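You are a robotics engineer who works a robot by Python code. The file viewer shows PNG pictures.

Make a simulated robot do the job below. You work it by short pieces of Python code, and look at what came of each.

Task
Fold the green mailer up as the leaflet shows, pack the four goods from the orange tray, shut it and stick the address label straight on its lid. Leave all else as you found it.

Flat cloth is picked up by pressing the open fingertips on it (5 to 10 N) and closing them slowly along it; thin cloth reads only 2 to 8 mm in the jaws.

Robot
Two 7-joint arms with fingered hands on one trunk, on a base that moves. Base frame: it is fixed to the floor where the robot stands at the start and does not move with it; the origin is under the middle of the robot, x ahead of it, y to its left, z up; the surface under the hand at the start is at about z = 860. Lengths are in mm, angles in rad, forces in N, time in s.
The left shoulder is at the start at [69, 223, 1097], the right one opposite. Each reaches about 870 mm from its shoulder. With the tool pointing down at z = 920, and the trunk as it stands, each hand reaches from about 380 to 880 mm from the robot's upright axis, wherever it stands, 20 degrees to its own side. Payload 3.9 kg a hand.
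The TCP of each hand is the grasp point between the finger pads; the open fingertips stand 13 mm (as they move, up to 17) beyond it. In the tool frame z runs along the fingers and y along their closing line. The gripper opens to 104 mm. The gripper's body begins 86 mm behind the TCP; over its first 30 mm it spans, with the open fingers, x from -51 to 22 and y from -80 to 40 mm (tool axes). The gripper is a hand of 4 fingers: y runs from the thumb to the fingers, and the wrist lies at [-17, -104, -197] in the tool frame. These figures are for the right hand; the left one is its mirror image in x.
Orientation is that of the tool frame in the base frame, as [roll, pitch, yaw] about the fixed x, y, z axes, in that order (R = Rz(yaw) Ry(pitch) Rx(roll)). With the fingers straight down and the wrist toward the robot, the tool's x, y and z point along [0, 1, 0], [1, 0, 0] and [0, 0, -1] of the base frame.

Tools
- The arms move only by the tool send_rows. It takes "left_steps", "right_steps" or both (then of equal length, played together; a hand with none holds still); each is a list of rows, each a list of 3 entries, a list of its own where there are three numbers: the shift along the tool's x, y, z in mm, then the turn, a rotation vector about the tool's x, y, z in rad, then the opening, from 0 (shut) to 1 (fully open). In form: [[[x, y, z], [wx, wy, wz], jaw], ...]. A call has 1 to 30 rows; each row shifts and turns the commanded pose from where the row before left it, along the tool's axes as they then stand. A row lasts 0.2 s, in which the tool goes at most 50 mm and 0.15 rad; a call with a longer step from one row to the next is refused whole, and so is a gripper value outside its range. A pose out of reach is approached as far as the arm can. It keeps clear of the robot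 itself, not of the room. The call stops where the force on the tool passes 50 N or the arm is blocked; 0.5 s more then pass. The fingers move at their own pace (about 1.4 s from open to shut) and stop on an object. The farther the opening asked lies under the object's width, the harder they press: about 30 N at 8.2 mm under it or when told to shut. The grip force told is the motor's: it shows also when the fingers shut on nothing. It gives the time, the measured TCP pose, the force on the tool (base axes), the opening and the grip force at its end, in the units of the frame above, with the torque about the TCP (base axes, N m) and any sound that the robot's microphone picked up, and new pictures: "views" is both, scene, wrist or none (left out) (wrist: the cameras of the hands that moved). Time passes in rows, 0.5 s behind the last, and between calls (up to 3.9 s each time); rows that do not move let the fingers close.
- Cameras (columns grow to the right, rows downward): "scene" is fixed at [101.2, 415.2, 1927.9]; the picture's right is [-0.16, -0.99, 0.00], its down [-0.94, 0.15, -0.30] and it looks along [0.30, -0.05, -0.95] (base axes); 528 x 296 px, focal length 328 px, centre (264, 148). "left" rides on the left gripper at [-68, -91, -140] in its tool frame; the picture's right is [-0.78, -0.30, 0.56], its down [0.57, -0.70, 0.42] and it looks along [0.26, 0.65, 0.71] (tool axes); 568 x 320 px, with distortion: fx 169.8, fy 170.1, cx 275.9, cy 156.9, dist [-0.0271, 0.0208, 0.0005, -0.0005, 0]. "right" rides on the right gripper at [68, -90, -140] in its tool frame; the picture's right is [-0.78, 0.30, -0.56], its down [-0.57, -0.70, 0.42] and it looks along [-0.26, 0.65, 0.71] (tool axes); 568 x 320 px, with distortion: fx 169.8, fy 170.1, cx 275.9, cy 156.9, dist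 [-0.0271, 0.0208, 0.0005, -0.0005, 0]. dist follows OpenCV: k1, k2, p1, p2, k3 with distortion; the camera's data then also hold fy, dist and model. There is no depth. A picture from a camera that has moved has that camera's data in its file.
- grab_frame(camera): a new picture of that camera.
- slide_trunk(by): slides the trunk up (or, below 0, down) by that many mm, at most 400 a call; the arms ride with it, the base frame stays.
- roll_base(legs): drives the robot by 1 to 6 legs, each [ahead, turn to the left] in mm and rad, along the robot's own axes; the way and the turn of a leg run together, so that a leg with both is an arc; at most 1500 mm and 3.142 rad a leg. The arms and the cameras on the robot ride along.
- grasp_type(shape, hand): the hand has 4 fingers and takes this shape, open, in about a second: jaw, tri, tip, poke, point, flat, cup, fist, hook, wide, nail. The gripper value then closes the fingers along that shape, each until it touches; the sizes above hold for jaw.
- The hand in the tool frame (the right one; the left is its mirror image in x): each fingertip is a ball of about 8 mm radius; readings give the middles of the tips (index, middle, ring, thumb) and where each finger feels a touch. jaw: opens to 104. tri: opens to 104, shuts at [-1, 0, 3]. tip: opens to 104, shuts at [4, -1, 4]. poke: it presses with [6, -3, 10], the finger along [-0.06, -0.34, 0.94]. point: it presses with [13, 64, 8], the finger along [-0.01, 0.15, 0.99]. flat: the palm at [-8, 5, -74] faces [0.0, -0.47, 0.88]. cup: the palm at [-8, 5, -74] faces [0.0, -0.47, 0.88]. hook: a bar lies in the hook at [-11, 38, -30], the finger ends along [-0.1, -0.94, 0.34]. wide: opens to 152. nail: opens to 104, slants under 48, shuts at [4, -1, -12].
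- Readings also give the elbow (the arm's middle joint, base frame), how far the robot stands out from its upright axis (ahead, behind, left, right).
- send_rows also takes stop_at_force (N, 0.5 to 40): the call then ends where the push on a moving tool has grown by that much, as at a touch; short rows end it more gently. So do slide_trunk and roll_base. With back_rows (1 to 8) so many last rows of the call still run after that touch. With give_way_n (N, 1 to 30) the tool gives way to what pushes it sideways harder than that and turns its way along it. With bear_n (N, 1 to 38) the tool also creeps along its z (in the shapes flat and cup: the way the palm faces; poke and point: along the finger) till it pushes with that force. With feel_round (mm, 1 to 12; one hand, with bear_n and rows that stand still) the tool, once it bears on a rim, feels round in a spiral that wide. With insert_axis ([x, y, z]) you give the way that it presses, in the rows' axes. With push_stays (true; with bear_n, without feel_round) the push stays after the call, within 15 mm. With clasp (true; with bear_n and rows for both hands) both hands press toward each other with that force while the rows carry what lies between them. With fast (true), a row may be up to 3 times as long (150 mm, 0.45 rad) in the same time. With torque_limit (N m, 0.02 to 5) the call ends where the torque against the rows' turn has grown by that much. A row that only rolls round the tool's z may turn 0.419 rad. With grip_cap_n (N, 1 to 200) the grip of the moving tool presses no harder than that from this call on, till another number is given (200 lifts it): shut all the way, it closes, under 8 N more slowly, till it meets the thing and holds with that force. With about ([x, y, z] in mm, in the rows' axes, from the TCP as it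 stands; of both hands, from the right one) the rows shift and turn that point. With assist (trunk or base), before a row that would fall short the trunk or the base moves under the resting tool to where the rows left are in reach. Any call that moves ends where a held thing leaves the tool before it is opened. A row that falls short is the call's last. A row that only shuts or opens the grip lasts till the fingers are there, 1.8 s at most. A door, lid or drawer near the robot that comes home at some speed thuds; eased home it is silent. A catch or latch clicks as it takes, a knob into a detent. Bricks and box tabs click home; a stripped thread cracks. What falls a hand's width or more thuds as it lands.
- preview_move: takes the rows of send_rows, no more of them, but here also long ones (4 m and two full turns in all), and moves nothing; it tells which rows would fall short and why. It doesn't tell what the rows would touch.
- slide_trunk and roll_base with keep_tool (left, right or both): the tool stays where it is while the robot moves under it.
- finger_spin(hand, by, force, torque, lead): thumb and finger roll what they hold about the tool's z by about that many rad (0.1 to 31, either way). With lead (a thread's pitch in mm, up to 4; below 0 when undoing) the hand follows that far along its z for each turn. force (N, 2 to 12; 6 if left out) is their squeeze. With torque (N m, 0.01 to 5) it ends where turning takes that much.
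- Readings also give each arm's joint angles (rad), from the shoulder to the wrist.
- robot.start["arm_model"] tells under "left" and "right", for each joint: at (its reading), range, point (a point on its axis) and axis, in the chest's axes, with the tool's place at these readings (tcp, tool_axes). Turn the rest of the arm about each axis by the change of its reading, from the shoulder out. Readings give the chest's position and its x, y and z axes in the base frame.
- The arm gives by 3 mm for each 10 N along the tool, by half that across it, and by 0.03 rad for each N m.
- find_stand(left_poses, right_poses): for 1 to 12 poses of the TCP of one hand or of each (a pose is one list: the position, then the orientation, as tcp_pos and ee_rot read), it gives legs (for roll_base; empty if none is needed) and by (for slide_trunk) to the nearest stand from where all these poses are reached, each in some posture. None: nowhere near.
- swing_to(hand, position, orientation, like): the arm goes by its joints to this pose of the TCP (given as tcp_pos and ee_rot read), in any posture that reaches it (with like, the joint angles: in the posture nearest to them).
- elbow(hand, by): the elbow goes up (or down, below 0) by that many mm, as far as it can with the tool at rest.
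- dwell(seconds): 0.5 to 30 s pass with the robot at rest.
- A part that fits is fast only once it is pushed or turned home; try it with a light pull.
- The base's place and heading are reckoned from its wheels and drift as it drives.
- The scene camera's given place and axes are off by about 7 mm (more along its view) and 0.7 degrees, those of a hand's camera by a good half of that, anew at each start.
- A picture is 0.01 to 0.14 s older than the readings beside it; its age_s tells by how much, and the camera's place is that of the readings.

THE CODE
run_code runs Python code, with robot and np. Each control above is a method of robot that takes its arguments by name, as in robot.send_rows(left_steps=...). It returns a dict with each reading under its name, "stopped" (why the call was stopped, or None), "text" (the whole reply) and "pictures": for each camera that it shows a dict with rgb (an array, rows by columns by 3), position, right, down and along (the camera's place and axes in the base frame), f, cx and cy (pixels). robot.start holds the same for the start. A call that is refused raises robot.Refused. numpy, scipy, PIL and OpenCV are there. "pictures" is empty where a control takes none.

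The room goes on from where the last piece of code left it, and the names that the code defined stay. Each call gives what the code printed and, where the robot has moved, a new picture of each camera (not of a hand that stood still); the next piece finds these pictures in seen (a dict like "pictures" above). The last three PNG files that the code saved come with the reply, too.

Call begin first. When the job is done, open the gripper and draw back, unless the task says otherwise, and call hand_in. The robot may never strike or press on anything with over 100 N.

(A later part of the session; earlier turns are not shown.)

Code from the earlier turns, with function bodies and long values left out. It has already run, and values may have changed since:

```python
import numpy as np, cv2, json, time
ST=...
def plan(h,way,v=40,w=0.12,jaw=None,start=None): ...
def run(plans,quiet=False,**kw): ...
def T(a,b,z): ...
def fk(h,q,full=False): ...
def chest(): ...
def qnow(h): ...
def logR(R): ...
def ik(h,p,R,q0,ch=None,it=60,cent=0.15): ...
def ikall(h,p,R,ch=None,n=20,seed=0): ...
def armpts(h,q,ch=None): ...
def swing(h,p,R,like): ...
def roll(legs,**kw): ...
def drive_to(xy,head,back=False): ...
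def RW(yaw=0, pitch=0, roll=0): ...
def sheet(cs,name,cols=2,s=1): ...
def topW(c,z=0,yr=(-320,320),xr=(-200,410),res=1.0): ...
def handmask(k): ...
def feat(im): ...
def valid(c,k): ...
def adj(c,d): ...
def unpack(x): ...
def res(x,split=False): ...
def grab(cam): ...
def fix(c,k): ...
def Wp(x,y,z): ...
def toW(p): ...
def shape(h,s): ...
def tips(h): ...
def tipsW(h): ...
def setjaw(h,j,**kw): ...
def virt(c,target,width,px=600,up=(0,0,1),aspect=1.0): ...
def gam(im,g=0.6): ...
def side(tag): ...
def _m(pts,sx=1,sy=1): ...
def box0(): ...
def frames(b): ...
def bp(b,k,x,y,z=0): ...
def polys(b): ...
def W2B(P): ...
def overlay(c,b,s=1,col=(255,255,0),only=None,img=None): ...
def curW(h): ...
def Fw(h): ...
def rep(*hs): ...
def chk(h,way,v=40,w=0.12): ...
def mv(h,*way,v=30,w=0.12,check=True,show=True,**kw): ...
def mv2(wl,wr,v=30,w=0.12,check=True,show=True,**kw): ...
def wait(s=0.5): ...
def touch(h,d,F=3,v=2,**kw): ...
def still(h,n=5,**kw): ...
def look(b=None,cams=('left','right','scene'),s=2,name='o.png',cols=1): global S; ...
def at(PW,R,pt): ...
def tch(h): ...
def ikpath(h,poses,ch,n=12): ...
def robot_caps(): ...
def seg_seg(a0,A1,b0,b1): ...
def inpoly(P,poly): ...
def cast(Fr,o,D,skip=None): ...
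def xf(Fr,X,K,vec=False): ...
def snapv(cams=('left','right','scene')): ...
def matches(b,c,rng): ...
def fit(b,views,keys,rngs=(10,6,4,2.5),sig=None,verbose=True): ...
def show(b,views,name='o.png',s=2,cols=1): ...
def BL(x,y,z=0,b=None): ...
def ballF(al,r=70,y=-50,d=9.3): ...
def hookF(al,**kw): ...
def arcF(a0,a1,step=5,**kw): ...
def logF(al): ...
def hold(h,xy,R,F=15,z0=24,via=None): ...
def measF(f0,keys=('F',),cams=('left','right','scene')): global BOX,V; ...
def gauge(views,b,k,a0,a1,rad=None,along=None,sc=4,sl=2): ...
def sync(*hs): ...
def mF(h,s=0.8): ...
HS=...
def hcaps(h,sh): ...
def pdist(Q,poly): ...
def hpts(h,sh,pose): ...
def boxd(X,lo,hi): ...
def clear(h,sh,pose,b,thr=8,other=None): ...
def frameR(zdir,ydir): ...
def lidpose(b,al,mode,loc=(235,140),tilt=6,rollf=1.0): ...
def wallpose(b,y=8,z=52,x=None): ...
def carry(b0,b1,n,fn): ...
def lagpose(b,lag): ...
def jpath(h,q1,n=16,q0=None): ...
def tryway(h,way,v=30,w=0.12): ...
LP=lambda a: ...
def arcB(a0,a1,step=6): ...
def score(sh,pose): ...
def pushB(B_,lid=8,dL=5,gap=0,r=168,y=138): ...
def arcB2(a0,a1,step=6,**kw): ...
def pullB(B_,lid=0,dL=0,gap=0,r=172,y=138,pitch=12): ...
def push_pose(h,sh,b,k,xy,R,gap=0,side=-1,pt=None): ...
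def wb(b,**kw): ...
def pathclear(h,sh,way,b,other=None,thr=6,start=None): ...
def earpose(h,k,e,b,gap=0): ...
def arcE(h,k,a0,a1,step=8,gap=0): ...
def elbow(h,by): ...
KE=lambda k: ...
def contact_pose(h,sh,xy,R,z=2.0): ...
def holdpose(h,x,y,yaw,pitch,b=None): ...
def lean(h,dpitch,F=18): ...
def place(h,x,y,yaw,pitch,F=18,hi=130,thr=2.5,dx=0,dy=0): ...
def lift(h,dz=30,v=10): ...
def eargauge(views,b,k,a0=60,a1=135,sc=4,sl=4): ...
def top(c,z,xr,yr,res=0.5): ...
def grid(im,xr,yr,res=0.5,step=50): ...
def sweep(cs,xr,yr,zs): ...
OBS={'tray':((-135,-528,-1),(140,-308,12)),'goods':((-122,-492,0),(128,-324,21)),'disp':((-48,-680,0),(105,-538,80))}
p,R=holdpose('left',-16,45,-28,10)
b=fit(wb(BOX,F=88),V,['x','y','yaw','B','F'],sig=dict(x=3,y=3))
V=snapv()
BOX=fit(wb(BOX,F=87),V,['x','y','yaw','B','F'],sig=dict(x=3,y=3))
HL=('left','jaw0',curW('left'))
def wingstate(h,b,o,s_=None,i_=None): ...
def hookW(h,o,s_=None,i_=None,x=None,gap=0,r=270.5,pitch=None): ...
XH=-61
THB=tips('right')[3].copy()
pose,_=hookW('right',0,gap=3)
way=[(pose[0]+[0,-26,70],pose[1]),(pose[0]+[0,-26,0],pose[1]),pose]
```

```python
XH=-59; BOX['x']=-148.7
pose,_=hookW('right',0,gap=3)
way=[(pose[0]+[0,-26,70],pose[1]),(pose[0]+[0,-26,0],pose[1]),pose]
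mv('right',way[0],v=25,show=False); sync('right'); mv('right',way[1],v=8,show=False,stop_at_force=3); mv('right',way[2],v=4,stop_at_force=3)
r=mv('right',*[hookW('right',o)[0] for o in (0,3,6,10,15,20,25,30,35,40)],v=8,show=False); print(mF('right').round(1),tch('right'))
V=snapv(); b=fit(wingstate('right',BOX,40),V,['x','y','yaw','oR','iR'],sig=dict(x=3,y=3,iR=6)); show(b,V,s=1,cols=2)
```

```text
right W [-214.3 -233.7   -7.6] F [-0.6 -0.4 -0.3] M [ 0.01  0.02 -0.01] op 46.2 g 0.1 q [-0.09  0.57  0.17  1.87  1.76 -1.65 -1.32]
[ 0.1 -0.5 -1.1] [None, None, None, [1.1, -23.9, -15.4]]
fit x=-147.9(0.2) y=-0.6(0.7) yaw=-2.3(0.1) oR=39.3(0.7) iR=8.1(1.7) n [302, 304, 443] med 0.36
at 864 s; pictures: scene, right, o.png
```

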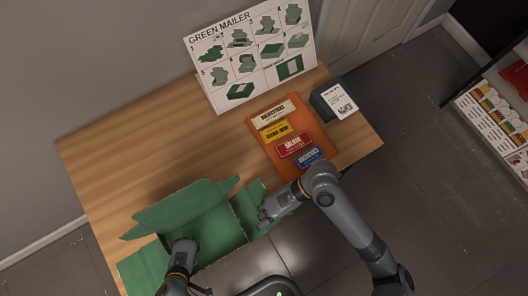

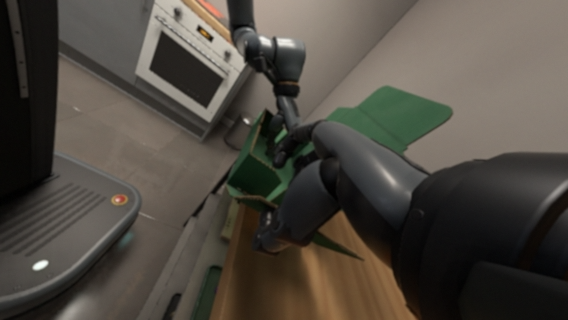

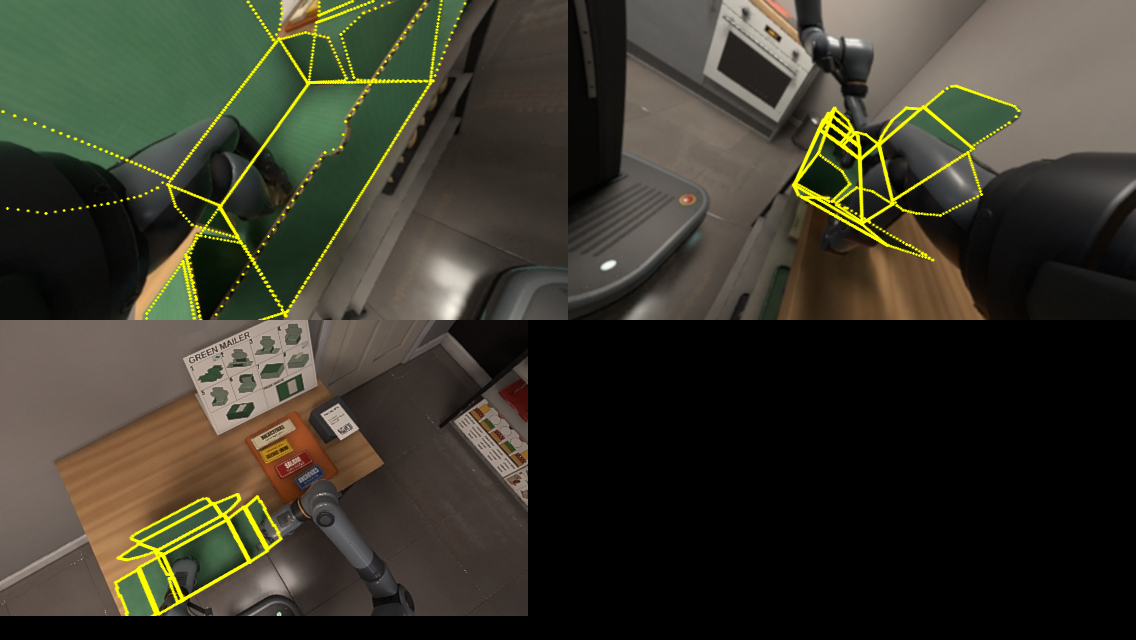

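```python
BOX['x']=-148.2
r=mv('right',*[hookW('right',o)[0] for o in (45,50,56,62,68,74,80,85,90)],v=8,show=False); print(mF('right').round(1),tch('right'))
V=snapv(); b=fit(wingstate('right',BOX,89),V,['x','y','yaw','oR','iR'],sig=dict(x=3,y=3,iR=6)); im=[overlay(c,b) for c in V[:2]]
r=mv('right',*[hookW('right',90,7+k*5,6+k*4.5)[0] for k in (1,2,3,4,5)],v=6,show=False); print(mF('right').round(1),tch('right'),Fw('left').round(1))
V=snapv(); b=fit(wingstate('right',BOX,90,32,28),V,['x','y','yaw','oR','sR','iR','F','B'],sig=dict(x=3,y=3)); im+=[overlay(c,b) for c in V[:2]]
sheet(im,'o.png',2)
```

```text
[ 0.1 -0.5 -0.2] [None, None, None, [-3.3, -26.3, -5.0]]
fit x=-147.9(0.2) y=-1.5(0.4) yaw=-2.3(0.1) oR=89.0(0.8) iR=9.6(2.3) n [288, 261, 386] med 0.33
[ 0.2 -0.5  2.2] [None, None, None, [5.8, -27.0, -4.2]] [-2.1  1.7 17.6]
fit x=-148.0(0.2) y=-1.4(0.4) yaw=-2.3(0.1) oR=89.8(0.6) sR=70.5(9.6) iR=-10.4(10.4) F=87.6(0.2) B=87.1(0.2) n [316, 202, 373] med 0.28
at 872 s; pictures: scene, right, o.png
```

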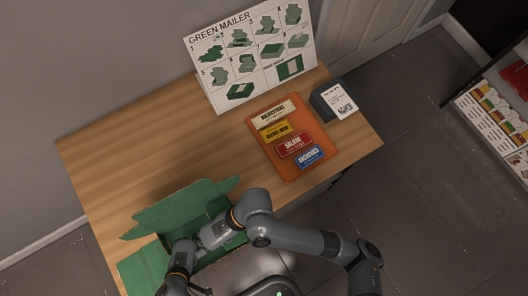

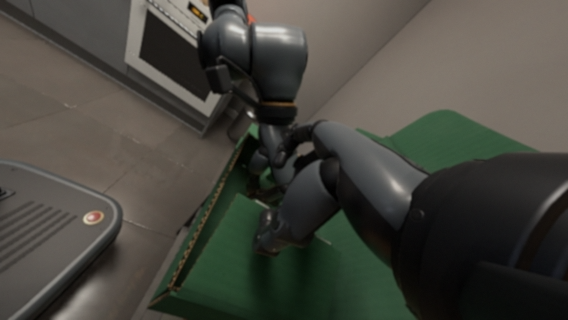

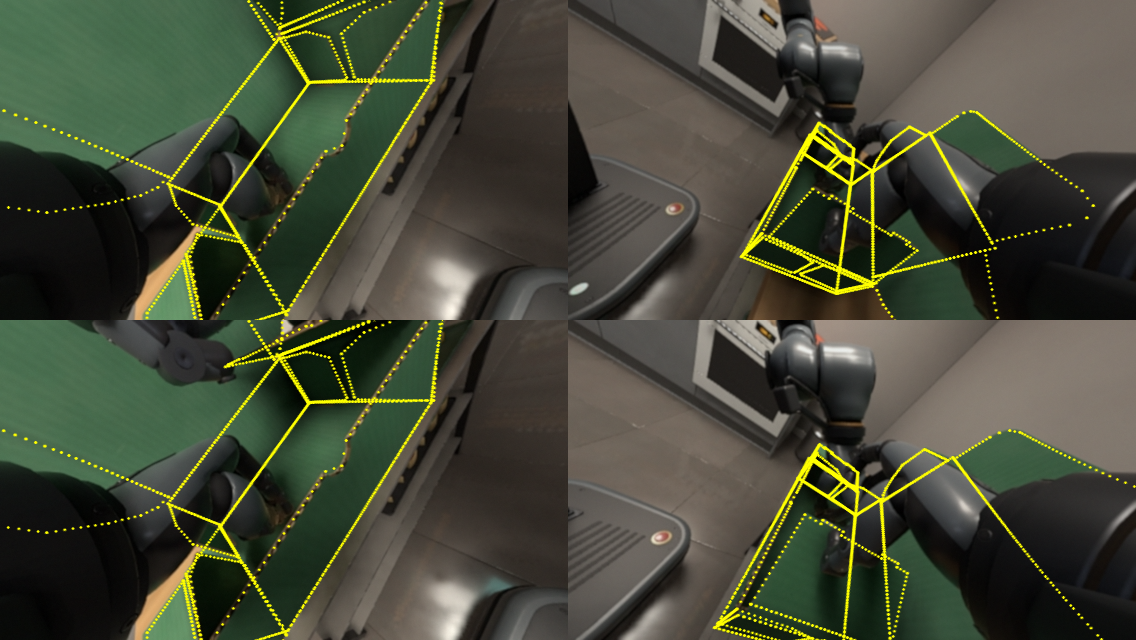

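```python
r=mv('right',*[hookW('right',o,s_,i_)[0] for o,s_,i_ in ((88,35,12),(82,32,8),(74,28,5),(66,24,4),(58,22,3),(52,20,3))],v=7,show=False); print(mF('right').round(1),tch('right'))
V=snapv(); b=fit(wingstate('right',BOX,58,30,3),V,['x','y','yaw','oR','sR'],sig=dict(x=3,y=3),rngs=(14,10,6,4,2.5))
p,R=curW('right'); way=[(p+[0,-4,45],R)]; print(pathclear('right','nail',way,b))
mv('right',*way,v=8,show=False)
mv('right',((-190,-290,215),RW(80,5)),show=False); shape('right','jaw'); setjaw('right',0.3); setjaw('right',0.57); rep('right'); print(tips('right'))
V=snapv(); b=fit(b,V,['x','y','yaw','oR','sR'],sig=dict(x=3,y=3),rngs=(14,10,6,4,2.5)); show(b,V,s=1,cols=2)
```

```text
[ 0.4  0.1 -0.2] None
fit x=-147.8(0.2) y=-0.9(0.6) yaw=-2.2(0.1) oR=57.0(2.5) sR=-135.3(3.4) n [278, 239, 453] med 0.33
{}
right W [-189.8 -289.3  216.1] F [0.3 0.2 0.8] M [0.   0.03 0.04] op 57.4 g 0.1 q [ 0.2   1.07  0.31  2.1   1.93 -1.74 -0.72]
[[  9.9  37.    4. ]
 [-11.3  37.    2.3]
 [-32.3  38.3   0. ]
 [ -0.1 -39.3   2.6]]
fit x=-147.8(0.2) y=-1.1(0.6) yaw=-2.2(0.1) oR=77.3(2.1) sR=-138.9(1.9) n [263, 220, 537] med 0.34
at 884 s; pictures: scene, right, o.png
```

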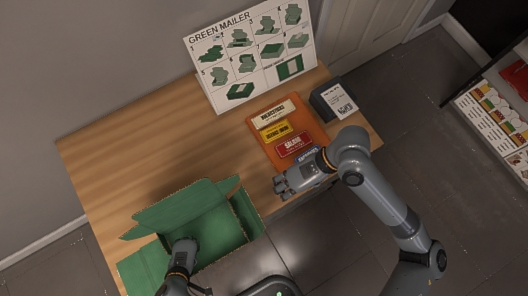

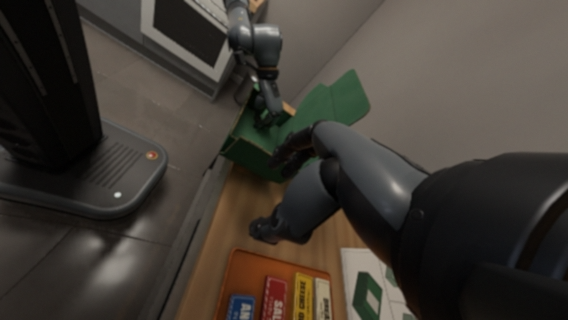

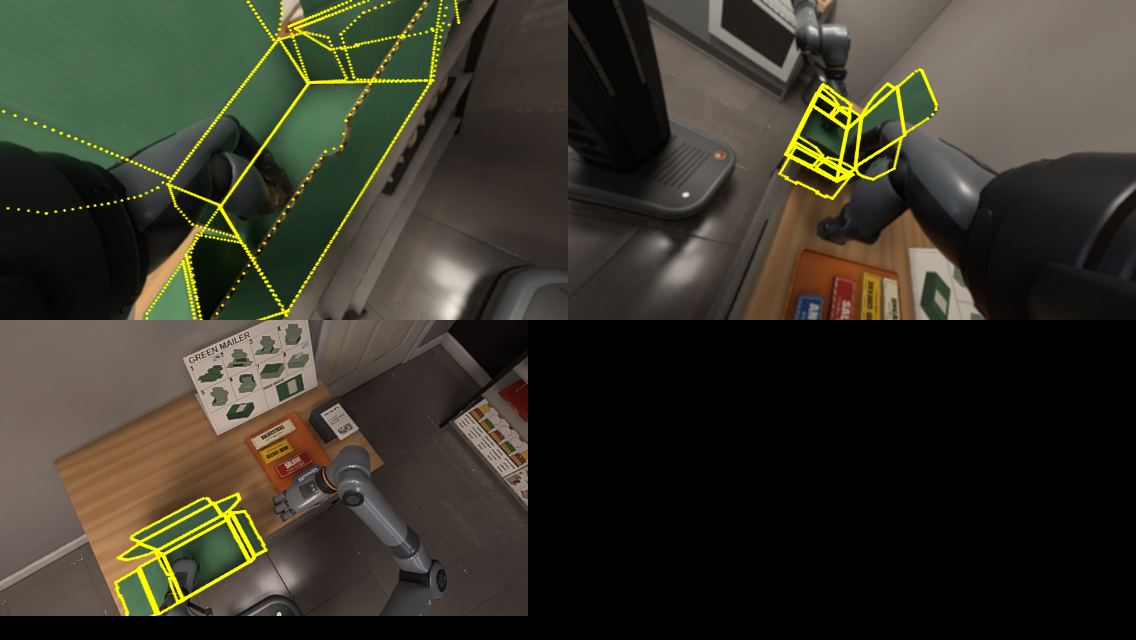

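```python
import inspect,types
out=[]
for k,v in list(globals().items()):
    if isinstance(v,types.FunctionType):
        try: out.append(k+str(inspect.signature(v)))
        except Exception as e: out.append(k)
print('\n'.join(out))
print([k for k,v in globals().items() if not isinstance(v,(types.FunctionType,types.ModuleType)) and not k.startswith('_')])
```

```text
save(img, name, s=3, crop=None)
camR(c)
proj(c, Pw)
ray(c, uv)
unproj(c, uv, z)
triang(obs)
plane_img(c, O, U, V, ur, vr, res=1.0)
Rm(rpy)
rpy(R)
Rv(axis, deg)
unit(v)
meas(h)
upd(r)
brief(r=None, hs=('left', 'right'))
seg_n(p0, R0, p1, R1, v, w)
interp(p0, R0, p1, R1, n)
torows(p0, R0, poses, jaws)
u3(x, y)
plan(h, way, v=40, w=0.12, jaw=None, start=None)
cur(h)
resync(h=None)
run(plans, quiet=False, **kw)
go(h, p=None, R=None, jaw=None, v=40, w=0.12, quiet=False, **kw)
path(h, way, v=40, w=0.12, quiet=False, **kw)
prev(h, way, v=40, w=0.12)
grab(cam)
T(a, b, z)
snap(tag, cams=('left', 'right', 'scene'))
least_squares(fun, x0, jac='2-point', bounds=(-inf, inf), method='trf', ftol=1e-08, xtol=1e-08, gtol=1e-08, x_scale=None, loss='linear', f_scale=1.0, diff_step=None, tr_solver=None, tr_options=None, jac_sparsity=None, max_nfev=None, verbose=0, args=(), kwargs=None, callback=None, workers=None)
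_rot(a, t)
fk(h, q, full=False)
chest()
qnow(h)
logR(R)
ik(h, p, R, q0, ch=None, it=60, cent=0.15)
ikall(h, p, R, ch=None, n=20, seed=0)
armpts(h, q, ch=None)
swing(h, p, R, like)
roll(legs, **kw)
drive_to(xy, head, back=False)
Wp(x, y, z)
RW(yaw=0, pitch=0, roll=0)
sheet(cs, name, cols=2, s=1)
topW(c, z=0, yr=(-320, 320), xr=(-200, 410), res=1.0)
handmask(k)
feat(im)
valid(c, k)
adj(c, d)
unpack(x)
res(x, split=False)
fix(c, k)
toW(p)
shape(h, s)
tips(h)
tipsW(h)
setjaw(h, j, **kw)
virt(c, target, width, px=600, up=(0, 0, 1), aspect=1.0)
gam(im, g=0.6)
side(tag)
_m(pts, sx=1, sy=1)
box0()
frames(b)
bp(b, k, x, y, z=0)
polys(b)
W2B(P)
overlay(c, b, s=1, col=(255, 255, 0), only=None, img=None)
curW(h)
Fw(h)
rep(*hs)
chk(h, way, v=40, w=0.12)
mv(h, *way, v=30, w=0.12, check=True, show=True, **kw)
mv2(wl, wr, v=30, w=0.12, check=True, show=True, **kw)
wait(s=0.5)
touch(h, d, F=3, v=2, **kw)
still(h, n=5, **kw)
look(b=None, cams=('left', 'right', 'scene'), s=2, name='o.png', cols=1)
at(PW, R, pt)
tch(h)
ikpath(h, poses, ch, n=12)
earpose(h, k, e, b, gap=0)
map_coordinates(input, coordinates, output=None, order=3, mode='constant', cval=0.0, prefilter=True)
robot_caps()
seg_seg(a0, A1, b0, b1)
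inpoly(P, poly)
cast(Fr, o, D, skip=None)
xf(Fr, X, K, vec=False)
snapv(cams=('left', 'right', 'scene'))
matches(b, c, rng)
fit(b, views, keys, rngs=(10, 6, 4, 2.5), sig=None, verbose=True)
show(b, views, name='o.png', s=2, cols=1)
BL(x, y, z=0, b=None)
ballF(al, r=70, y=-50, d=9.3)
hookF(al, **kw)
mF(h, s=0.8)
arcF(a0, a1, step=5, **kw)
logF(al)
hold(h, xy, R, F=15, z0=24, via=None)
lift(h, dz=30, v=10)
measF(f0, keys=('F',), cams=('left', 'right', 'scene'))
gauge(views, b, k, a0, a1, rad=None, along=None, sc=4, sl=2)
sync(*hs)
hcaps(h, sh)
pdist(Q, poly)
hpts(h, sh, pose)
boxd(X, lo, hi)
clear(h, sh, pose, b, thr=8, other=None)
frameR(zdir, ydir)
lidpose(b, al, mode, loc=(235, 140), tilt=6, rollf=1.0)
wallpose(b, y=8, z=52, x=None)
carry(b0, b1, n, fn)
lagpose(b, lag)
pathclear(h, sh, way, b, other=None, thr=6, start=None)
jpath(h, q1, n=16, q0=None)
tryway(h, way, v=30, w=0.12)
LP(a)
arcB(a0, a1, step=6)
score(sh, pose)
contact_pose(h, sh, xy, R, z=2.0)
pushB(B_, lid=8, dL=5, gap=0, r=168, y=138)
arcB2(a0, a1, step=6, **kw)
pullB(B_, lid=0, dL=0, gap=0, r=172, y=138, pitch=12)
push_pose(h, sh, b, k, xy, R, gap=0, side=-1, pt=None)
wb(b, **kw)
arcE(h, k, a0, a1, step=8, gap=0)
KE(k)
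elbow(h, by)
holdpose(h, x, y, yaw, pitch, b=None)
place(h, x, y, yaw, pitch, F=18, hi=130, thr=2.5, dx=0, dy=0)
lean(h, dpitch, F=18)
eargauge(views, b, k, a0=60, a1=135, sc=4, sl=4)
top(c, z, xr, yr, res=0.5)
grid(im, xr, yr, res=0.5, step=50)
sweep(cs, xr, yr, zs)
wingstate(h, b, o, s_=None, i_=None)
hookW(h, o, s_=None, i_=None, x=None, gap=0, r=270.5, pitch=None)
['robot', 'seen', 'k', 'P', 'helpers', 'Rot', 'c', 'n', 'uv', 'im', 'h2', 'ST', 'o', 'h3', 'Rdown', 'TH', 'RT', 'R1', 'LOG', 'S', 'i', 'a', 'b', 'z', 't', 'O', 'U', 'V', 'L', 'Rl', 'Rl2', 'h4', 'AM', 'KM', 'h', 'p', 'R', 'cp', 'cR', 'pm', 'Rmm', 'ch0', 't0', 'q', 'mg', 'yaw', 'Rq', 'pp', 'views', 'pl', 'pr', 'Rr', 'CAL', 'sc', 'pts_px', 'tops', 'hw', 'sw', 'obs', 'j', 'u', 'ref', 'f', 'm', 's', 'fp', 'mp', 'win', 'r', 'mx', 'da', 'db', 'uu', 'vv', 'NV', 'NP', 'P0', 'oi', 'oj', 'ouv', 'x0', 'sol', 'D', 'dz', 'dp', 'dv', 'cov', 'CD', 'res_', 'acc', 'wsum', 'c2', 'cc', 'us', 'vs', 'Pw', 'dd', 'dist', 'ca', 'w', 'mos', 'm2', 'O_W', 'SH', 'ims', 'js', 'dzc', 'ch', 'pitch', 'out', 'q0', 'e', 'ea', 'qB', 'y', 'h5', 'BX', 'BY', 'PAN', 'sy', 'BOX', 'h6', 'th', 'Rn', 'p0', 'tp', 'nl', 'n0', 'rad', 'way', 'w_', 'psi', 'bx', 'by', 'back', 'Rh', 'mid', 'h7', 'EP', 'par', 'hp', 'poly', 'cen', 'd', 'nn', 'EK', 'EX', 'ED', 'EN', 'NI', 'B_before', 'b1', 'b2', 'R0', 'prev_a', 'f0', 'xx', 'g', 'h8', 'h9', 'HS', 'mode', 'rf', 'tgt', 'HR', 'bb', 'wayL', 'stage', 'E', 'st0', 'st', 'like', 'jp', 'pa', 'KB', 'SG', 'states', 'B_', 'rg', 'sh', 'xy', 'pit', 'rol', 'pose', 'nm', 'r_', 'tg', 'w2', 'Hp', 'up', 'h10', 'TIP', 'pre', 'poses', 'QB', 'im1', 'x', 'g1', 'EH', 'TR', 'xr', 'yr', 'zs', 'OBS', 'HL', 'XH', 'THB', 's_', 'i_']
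at 884 s; pictures: none, as the robot has not moved
```

```python
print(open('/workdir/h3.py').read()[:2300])
print(XH,THB,OBS)
V=snapv()
sheet([gam(cv2.resize(c['rgb'],None,fx=2,fy=2,interpolation=cv2.INTER_CUBIC),0.7) for c in V],'o.png',1)
```

```text
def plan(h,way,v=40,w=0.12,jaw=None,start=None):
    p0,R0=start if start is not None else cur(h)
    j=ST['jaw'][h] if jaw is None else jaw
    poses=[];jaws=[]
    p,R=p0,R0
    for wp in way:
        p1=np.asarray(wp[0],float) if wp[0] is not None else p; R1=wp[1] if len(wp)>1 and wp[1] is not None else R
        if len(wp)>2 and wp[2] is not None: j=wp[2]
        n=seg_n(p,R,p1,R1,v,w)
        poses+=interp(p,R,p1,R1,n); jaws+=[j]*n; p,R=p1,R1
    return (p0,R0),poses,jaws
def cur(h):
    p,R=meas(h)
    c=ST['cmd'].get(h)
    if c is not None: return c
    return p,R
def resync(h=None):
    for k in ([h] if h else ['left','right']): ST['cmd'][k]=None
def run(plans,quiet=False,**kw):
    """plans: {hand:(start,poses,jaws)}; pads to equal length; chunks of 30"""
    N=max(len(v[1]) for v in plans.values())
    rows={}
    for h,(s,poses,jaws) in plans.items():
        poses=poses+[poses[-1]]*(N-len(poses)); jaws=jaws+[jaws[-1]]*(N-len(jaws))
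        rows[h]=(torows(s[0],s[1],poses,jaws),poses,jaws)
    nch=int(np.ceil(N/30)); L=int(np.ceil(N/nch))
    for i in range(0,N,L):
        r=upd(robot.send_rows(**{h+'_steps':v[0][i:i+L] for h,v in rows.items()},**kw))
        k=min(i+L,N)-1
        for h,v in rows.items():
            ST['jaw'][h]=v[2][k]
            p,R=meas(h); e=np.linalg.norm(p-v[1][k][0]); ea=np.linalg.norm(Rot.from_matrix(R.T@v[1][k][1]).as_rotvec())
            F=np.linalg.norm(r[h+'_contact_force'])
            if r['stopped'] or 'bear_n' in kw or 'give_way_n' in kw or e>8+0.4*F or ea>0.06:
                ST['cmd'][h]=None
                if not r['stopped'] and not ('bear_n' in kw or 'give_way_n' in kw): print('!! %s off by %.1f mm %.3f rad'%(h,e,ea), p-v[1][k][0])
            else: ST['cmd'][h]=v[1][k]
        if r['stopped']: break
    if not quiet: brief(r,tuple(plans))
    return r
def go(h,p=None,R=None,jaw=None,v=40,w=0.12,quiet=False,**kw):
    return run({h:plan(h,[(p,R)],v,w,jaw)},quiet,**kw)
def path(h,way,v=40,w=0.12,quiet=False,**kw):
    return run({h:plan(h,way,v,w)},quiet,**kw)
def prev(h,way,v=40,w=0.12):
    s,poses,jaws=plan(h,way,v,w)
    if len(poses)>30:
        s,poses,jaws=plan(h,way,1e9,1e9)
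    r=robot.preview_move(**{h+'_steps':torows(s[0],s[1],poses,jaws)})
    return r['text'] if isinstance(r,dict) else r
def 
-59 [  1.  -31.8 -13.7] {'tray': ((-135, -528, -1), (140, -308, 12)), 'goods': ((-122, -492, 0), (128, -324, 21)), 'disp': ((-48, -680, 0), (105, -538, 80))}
at 884 s; pictures: o.png
```

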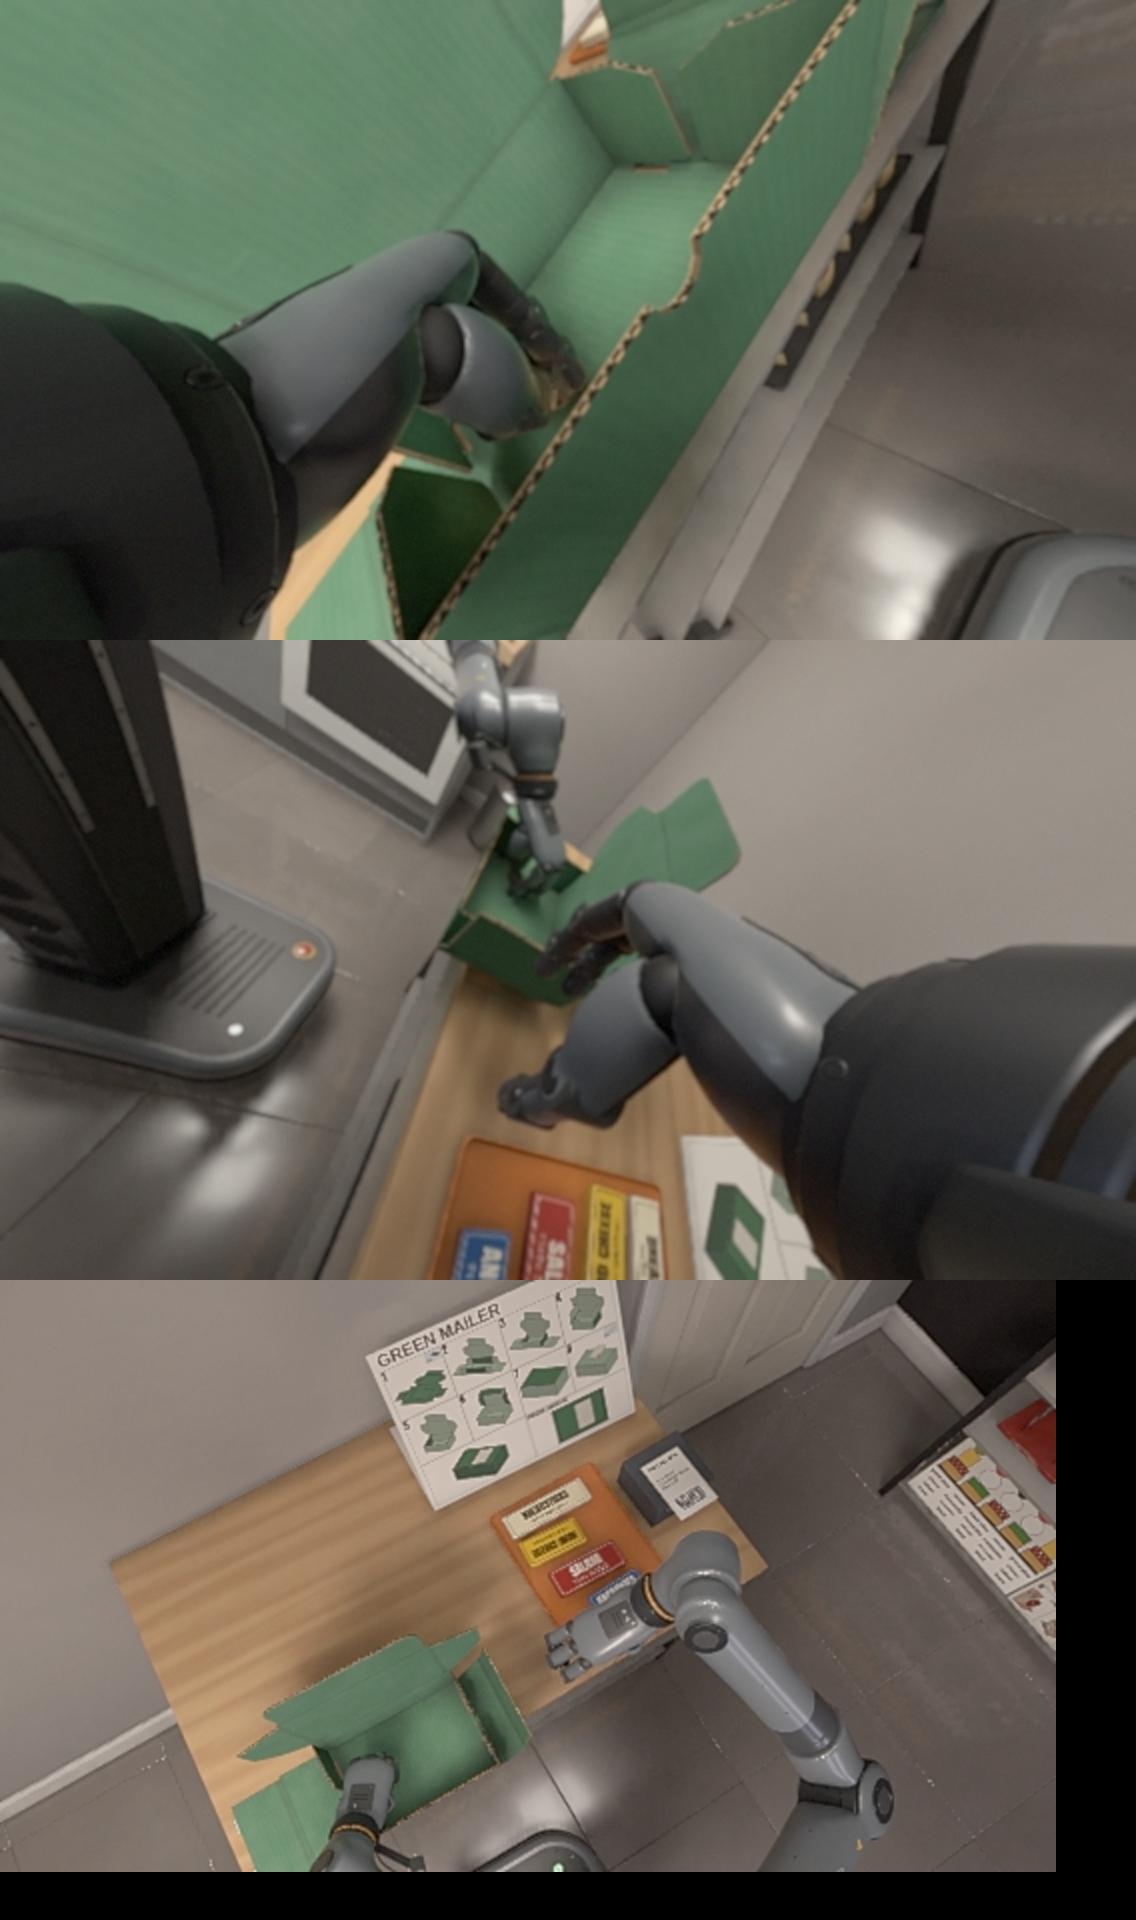

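```python
b=wb(BOX,x=-147.9,y=-1,yaw=-2.2,oR=57,sR=28,iR=3)
tg=BL(0,-160,80,b)
vs=[virt(c,tg,330,px=560) for c in V]
print(type(vs[0]))
def ov(c,b,only=None): return overlay(c,b,1,only=only,img=gam(c['rgb'],0.65))
sheet([gam(c['rgb'],0.65) for c in vs]+[ov(c,b,['oR','sR','iR']) for c in vs],'o.png',3)
```

```text
<class 'dict'>
at 884 s; pictures: o.png
```

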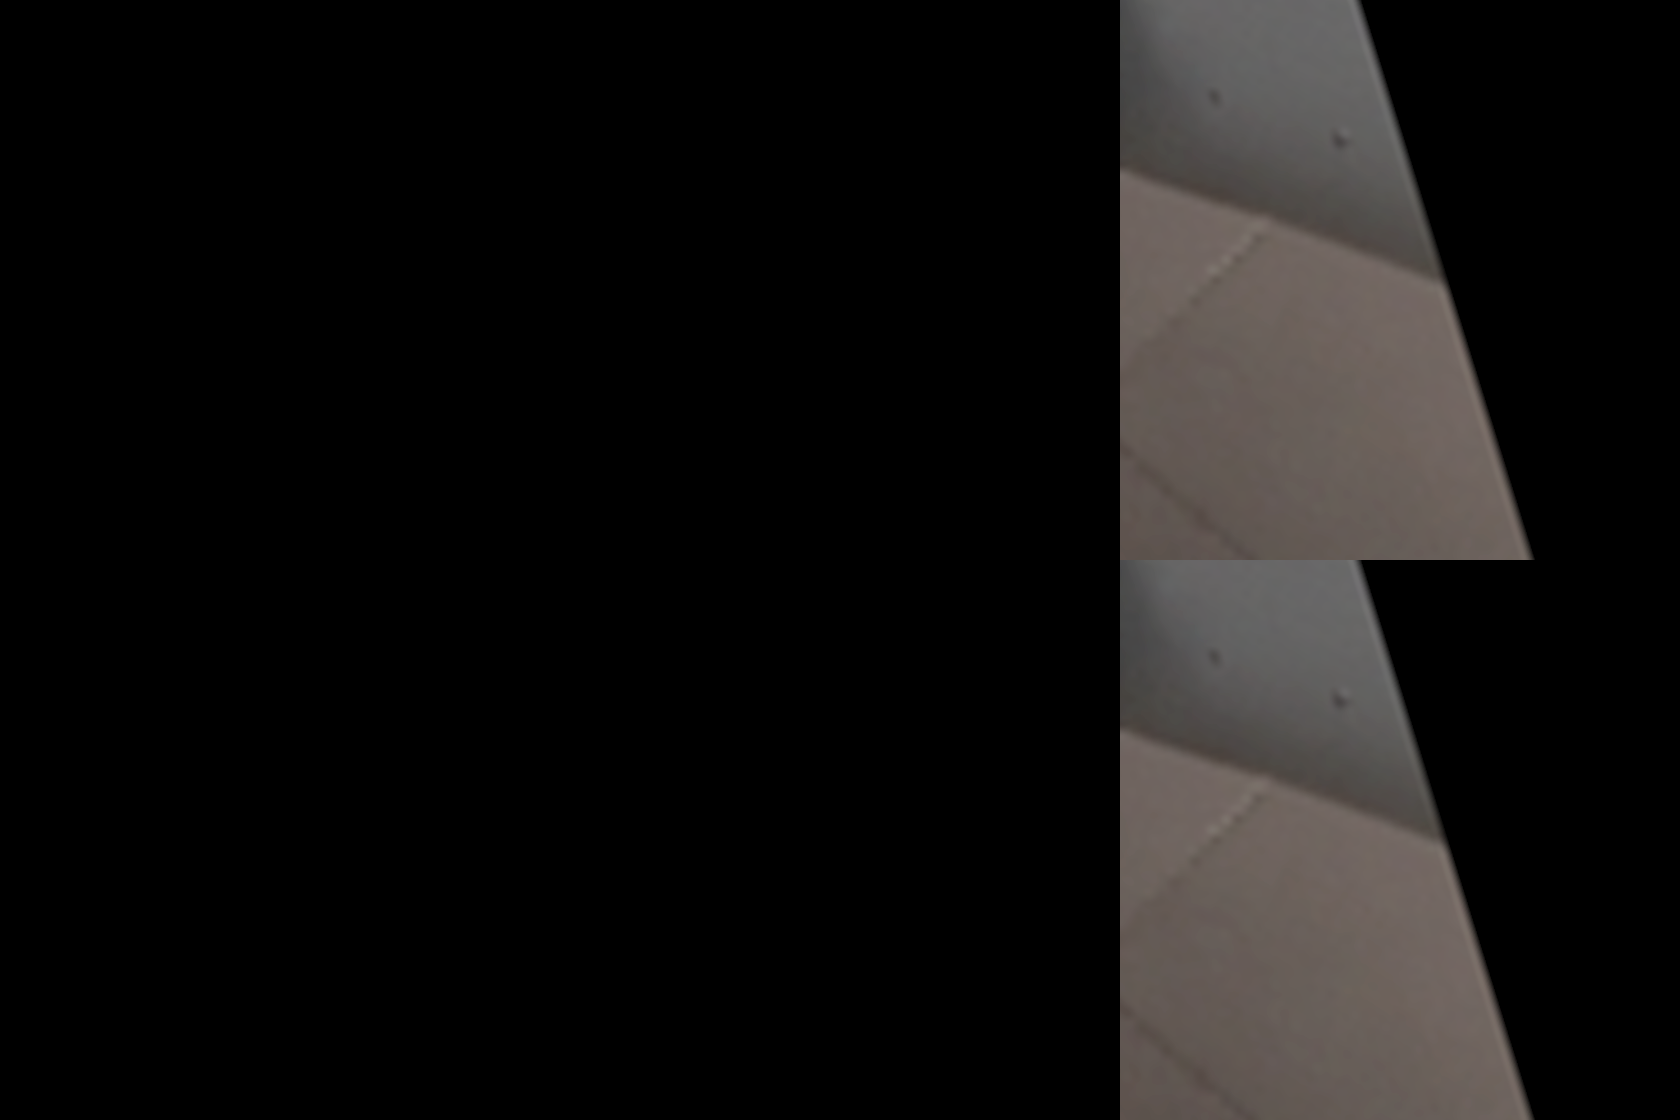

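```python
def zoom(V,tgW,width,b=None,only=None,px=560,name='o.png',both=True,g=0.65):
    vs=[virt(c,W2B(np.array(tgW,float)),width,px=px) for c in V]
    ims=[gam(c['rgb'],g) for c in vs] if (both or b is None) else []
    if b is not None: ims+=[overlay(c,b,1,only=only,img=gam(c['rgb'],g)) for c in vs]
    sheet(ims,name,len(vs)); return vs
vs=zoom(V,BL(0,-160,80,b),330,b,['oR','sR','iR'])
```

```text
at 884 s; pictures: o.png
```

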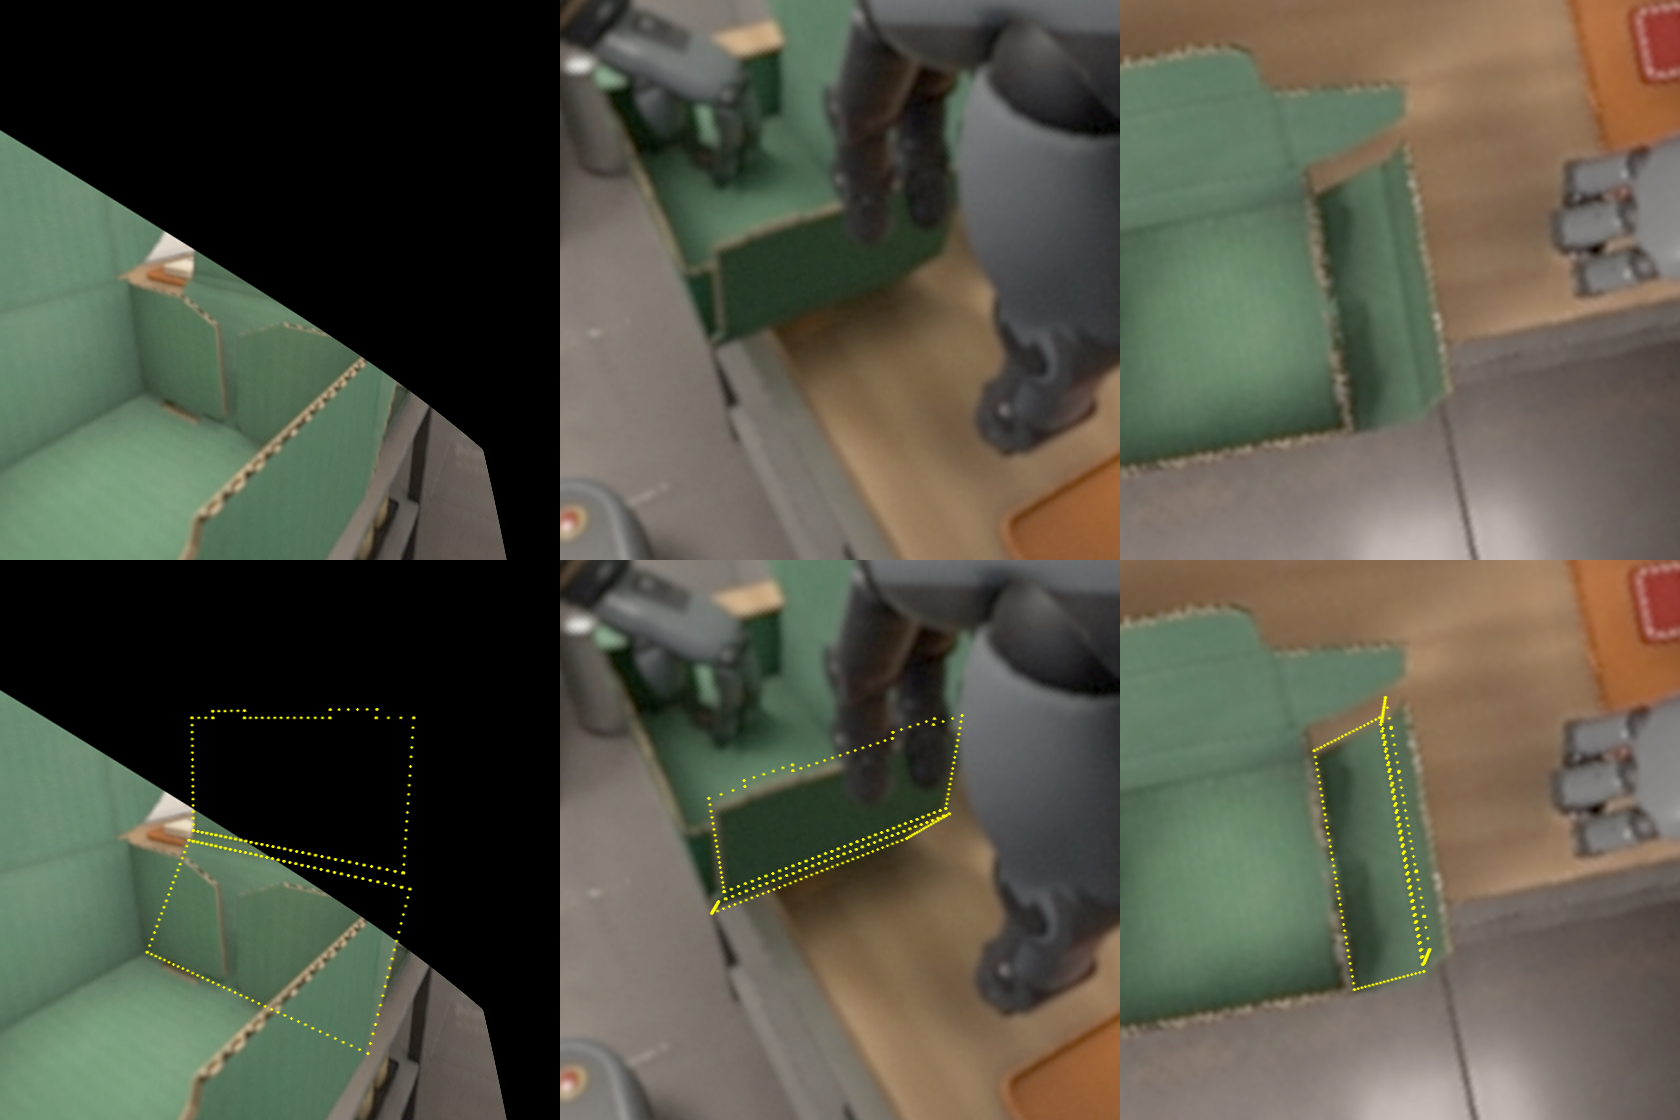

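```python
b=fit(wb(b,oR=55,sR=22,iR=2),V,['oR','sR','iR'],rngs=(4,3,2.5),sig={'oR':5,'sR':5,'iR':2})
vs=zoom(V,BL(0,-160,80,b),330,b,['oR','sR','iR'],both=False)
print(tips('right'))
rep()
```

```text
fit oR=56.1(1.0) sR=24.4(4.3) iR=2.2(4.0) n [281, 306, 466] med 0.39
[[  9.9  37.    4. ]
 [-11.3  37.    2.3]
 [-32.3  38.3   0. ]
 [ -0.1 -39.3   2.6]]
left W [-159.6   44.4   14.9] F [-2.2  0.5 17.4] M [-0.04 -0.02  0.04] op 0.0 g 29.9 q [ 0.35  0.82 -0.99  2.29  0.19 -1.17  0.87]
right W [-189.8 -289.3  216.1] F [0.3 0.2 0.8] M [0.   0.03 0.04] op 57.4 g 0.1 q [ 0.2   1.07  0.31  2.1   1.93 -1.74 -0.72]
at 884 s; pictures: o.png
```

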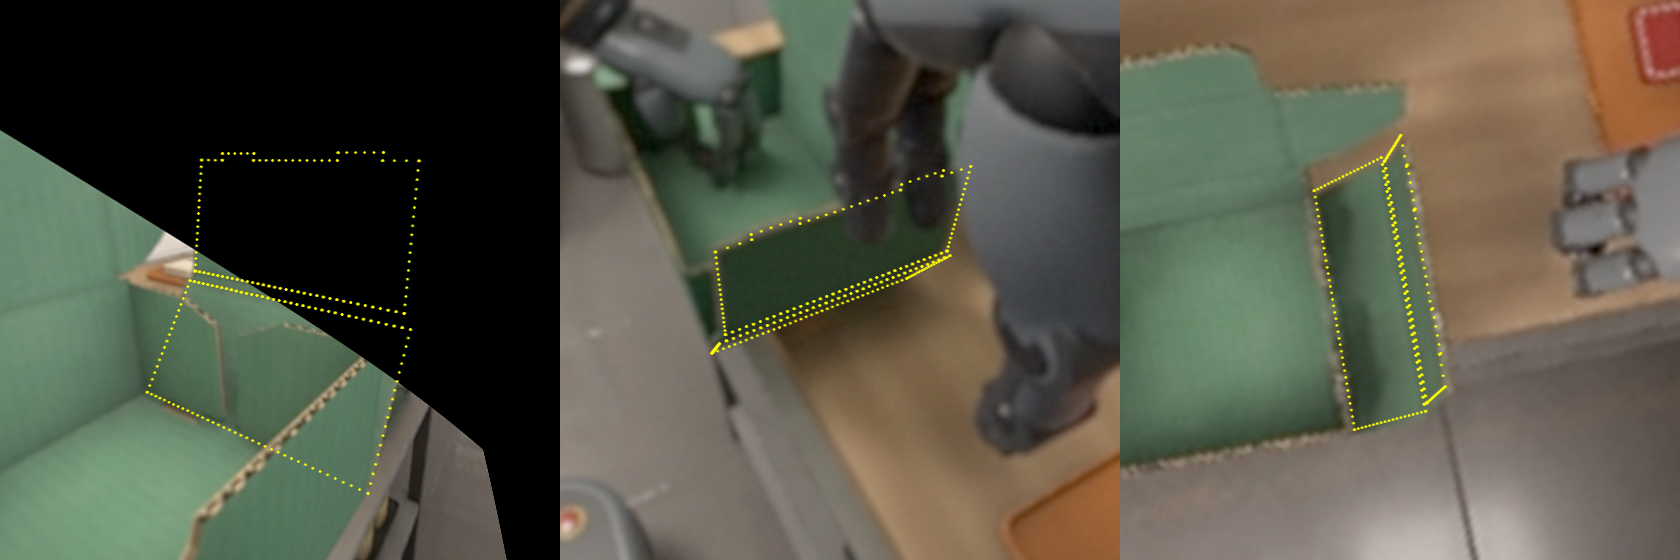

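```python
BOX=dict(b)
HS['jaw.57']=[[(11,41,-28),(10,40,-10),(9.9,37,4)],[(-11,58,-31),(-11,50,-9),(-11.3,37,2.3)],[(-33,50,-35),(-33,46,-14),(-32.3,38.3,0)],[(3,-37,-45),(1,-37,-16),(-0.1,-39.3,2.6)]]
def rollp(h,yf,zf,pitch,xl=0,b=None,FT=(-11.3,37,2.3)):
    b=b or BOX; s=1 if h=='left' else -1
    R=RW(b['yaw']-s*90,pitch)
    return at(BL(xl,s*yf,zf,b),R,np.array(FT)*[-s,1,1])
RP=[(222,160,35),(196,130,35),(150,138,35),(110,140,35),(92,135,32),(72,119,28),(60,100,24),(57,89,22),(57,70,15),(58,55,8),(59,42,0)]
way=[rollp('right',*p) for p in RP]
for p,w_ in zip(RP,way):
    print(p,w_[0].round(),clear('right','jaw.57',w_,wb(BOX,oR=0,sR=0,iR=0),8,HL))
print(clear('right','jaw.57',way[0],BOX,20),clear('right','jaw.57',way[1],BOX,20))
print(tryway('right',way))
```

```text
(222, 160, 35) [-169. -254.  141.] {}
(196, 130, 35) [-168. -228.  111.] {}
(150, 138, 35) [-166. -182.  119.] {}
(110, 140, 35) [-165. -142.  121.] {}
(92, 135, 32) [-164. -125.  117.] {}
(72, 119, 28) [-163. -106.  104.] {}
(60, 100, 24) [-163.  -95.   87.] {'eFR': (5.3, 'th3')}
(57, 89, 22) [-163.  -93.   77.] {'eFR': (3.0, 'th3')}
(57, 70, 15) [-163.  -94.   63.] {'eFR': (6.0, 'th3')}
(58, 55, 8) [-163.  -95.   52.] {}
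(59, 42, 0) [-163.  -96.   44.] {'eFR': (7.2, 'th2')}
{} {'iR': (8.9, 'mid2')}
ok
at 884 s; pictures: scene
```

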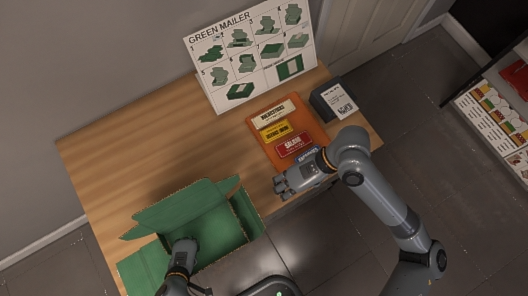

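```python
mv('right',way[0],v=30); mv('right',way[1],v=15)
for p in [(170,134,35),(150,138,35),(130,139,35),(110,140,35),(92,135,32),(80,126,30),(72,119,28)]:
    r=mv('right',rollp('right',*p),v=8,show=False,check=False); print(p,Fw('right').round(1),Fw('left').round(1),r['stopped'],tch('right'))
V=snapv()
b=fit(wb(BOX,oR=90,sR=50,iR=5),V,['oR','sR','iR'],rngs=(5,3,2.5),sig={'oR':5,'sR':8,'iR':8})
vs=zoom(V,BL(0,-110,80,b),330,b,['oR','sR','iR'])
```

```text
right W [-168.1 -252.4  141.7] F [ 0.5 -0.5  0.7] M [-0.01 -0.04  0.  ] op 57.2 g 0.1 q [ 0.14  0.76  0.27  1.82  2.07 -1.7  -1.08]
right W [-166.9 -227.4  113.3] F [-0.7  0.4 -0.3] M [ 0.03 -0.02  0.02] op 57.2 g 0.0 q [ 0.11  0.71  0.21  1.86  2.01 -1.65 -1.11]
(170, 134, 35) [ 0.8 -0.4  0.3] [-2.4  2.1 17.2] None None
(150, 138, 35) [-0.2  0.4 -0.1] [-1.6  1.2 16.9] None None
(130, 139, 35) [0.2 0.2 0.9] [-1.5  0.9 16.9] None None
(110, 140, 35) [0.  0.1 0.2] [-2.   1.6 16.9] None [[6.0, 39.7, 13.1], None, None, None]
(92, 135, 32) [-0.9 -0.6 -0.5] [-0.9  0.8 17.4] None [[8.5, 39.1, 12.1], None, None, None]
(80, 126, 30) [ 1.  -1.1  0.7] [-1.1  1.6 17.6] None [[15.4, 39.3, 12.2], None, None, None]
(72, 119, 28) [ 1.  -1.3  0.3] [-2.1  1.4 16.4] None [[14.8, 40.0, 12.2], None, None, None]
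fit oR=89.0(0.8) sR=72.5(8.4) iR=-10.2(9.1) n [306, 247, 415] med 0.33
at 894 s; pictures: scene, right, o.png
```

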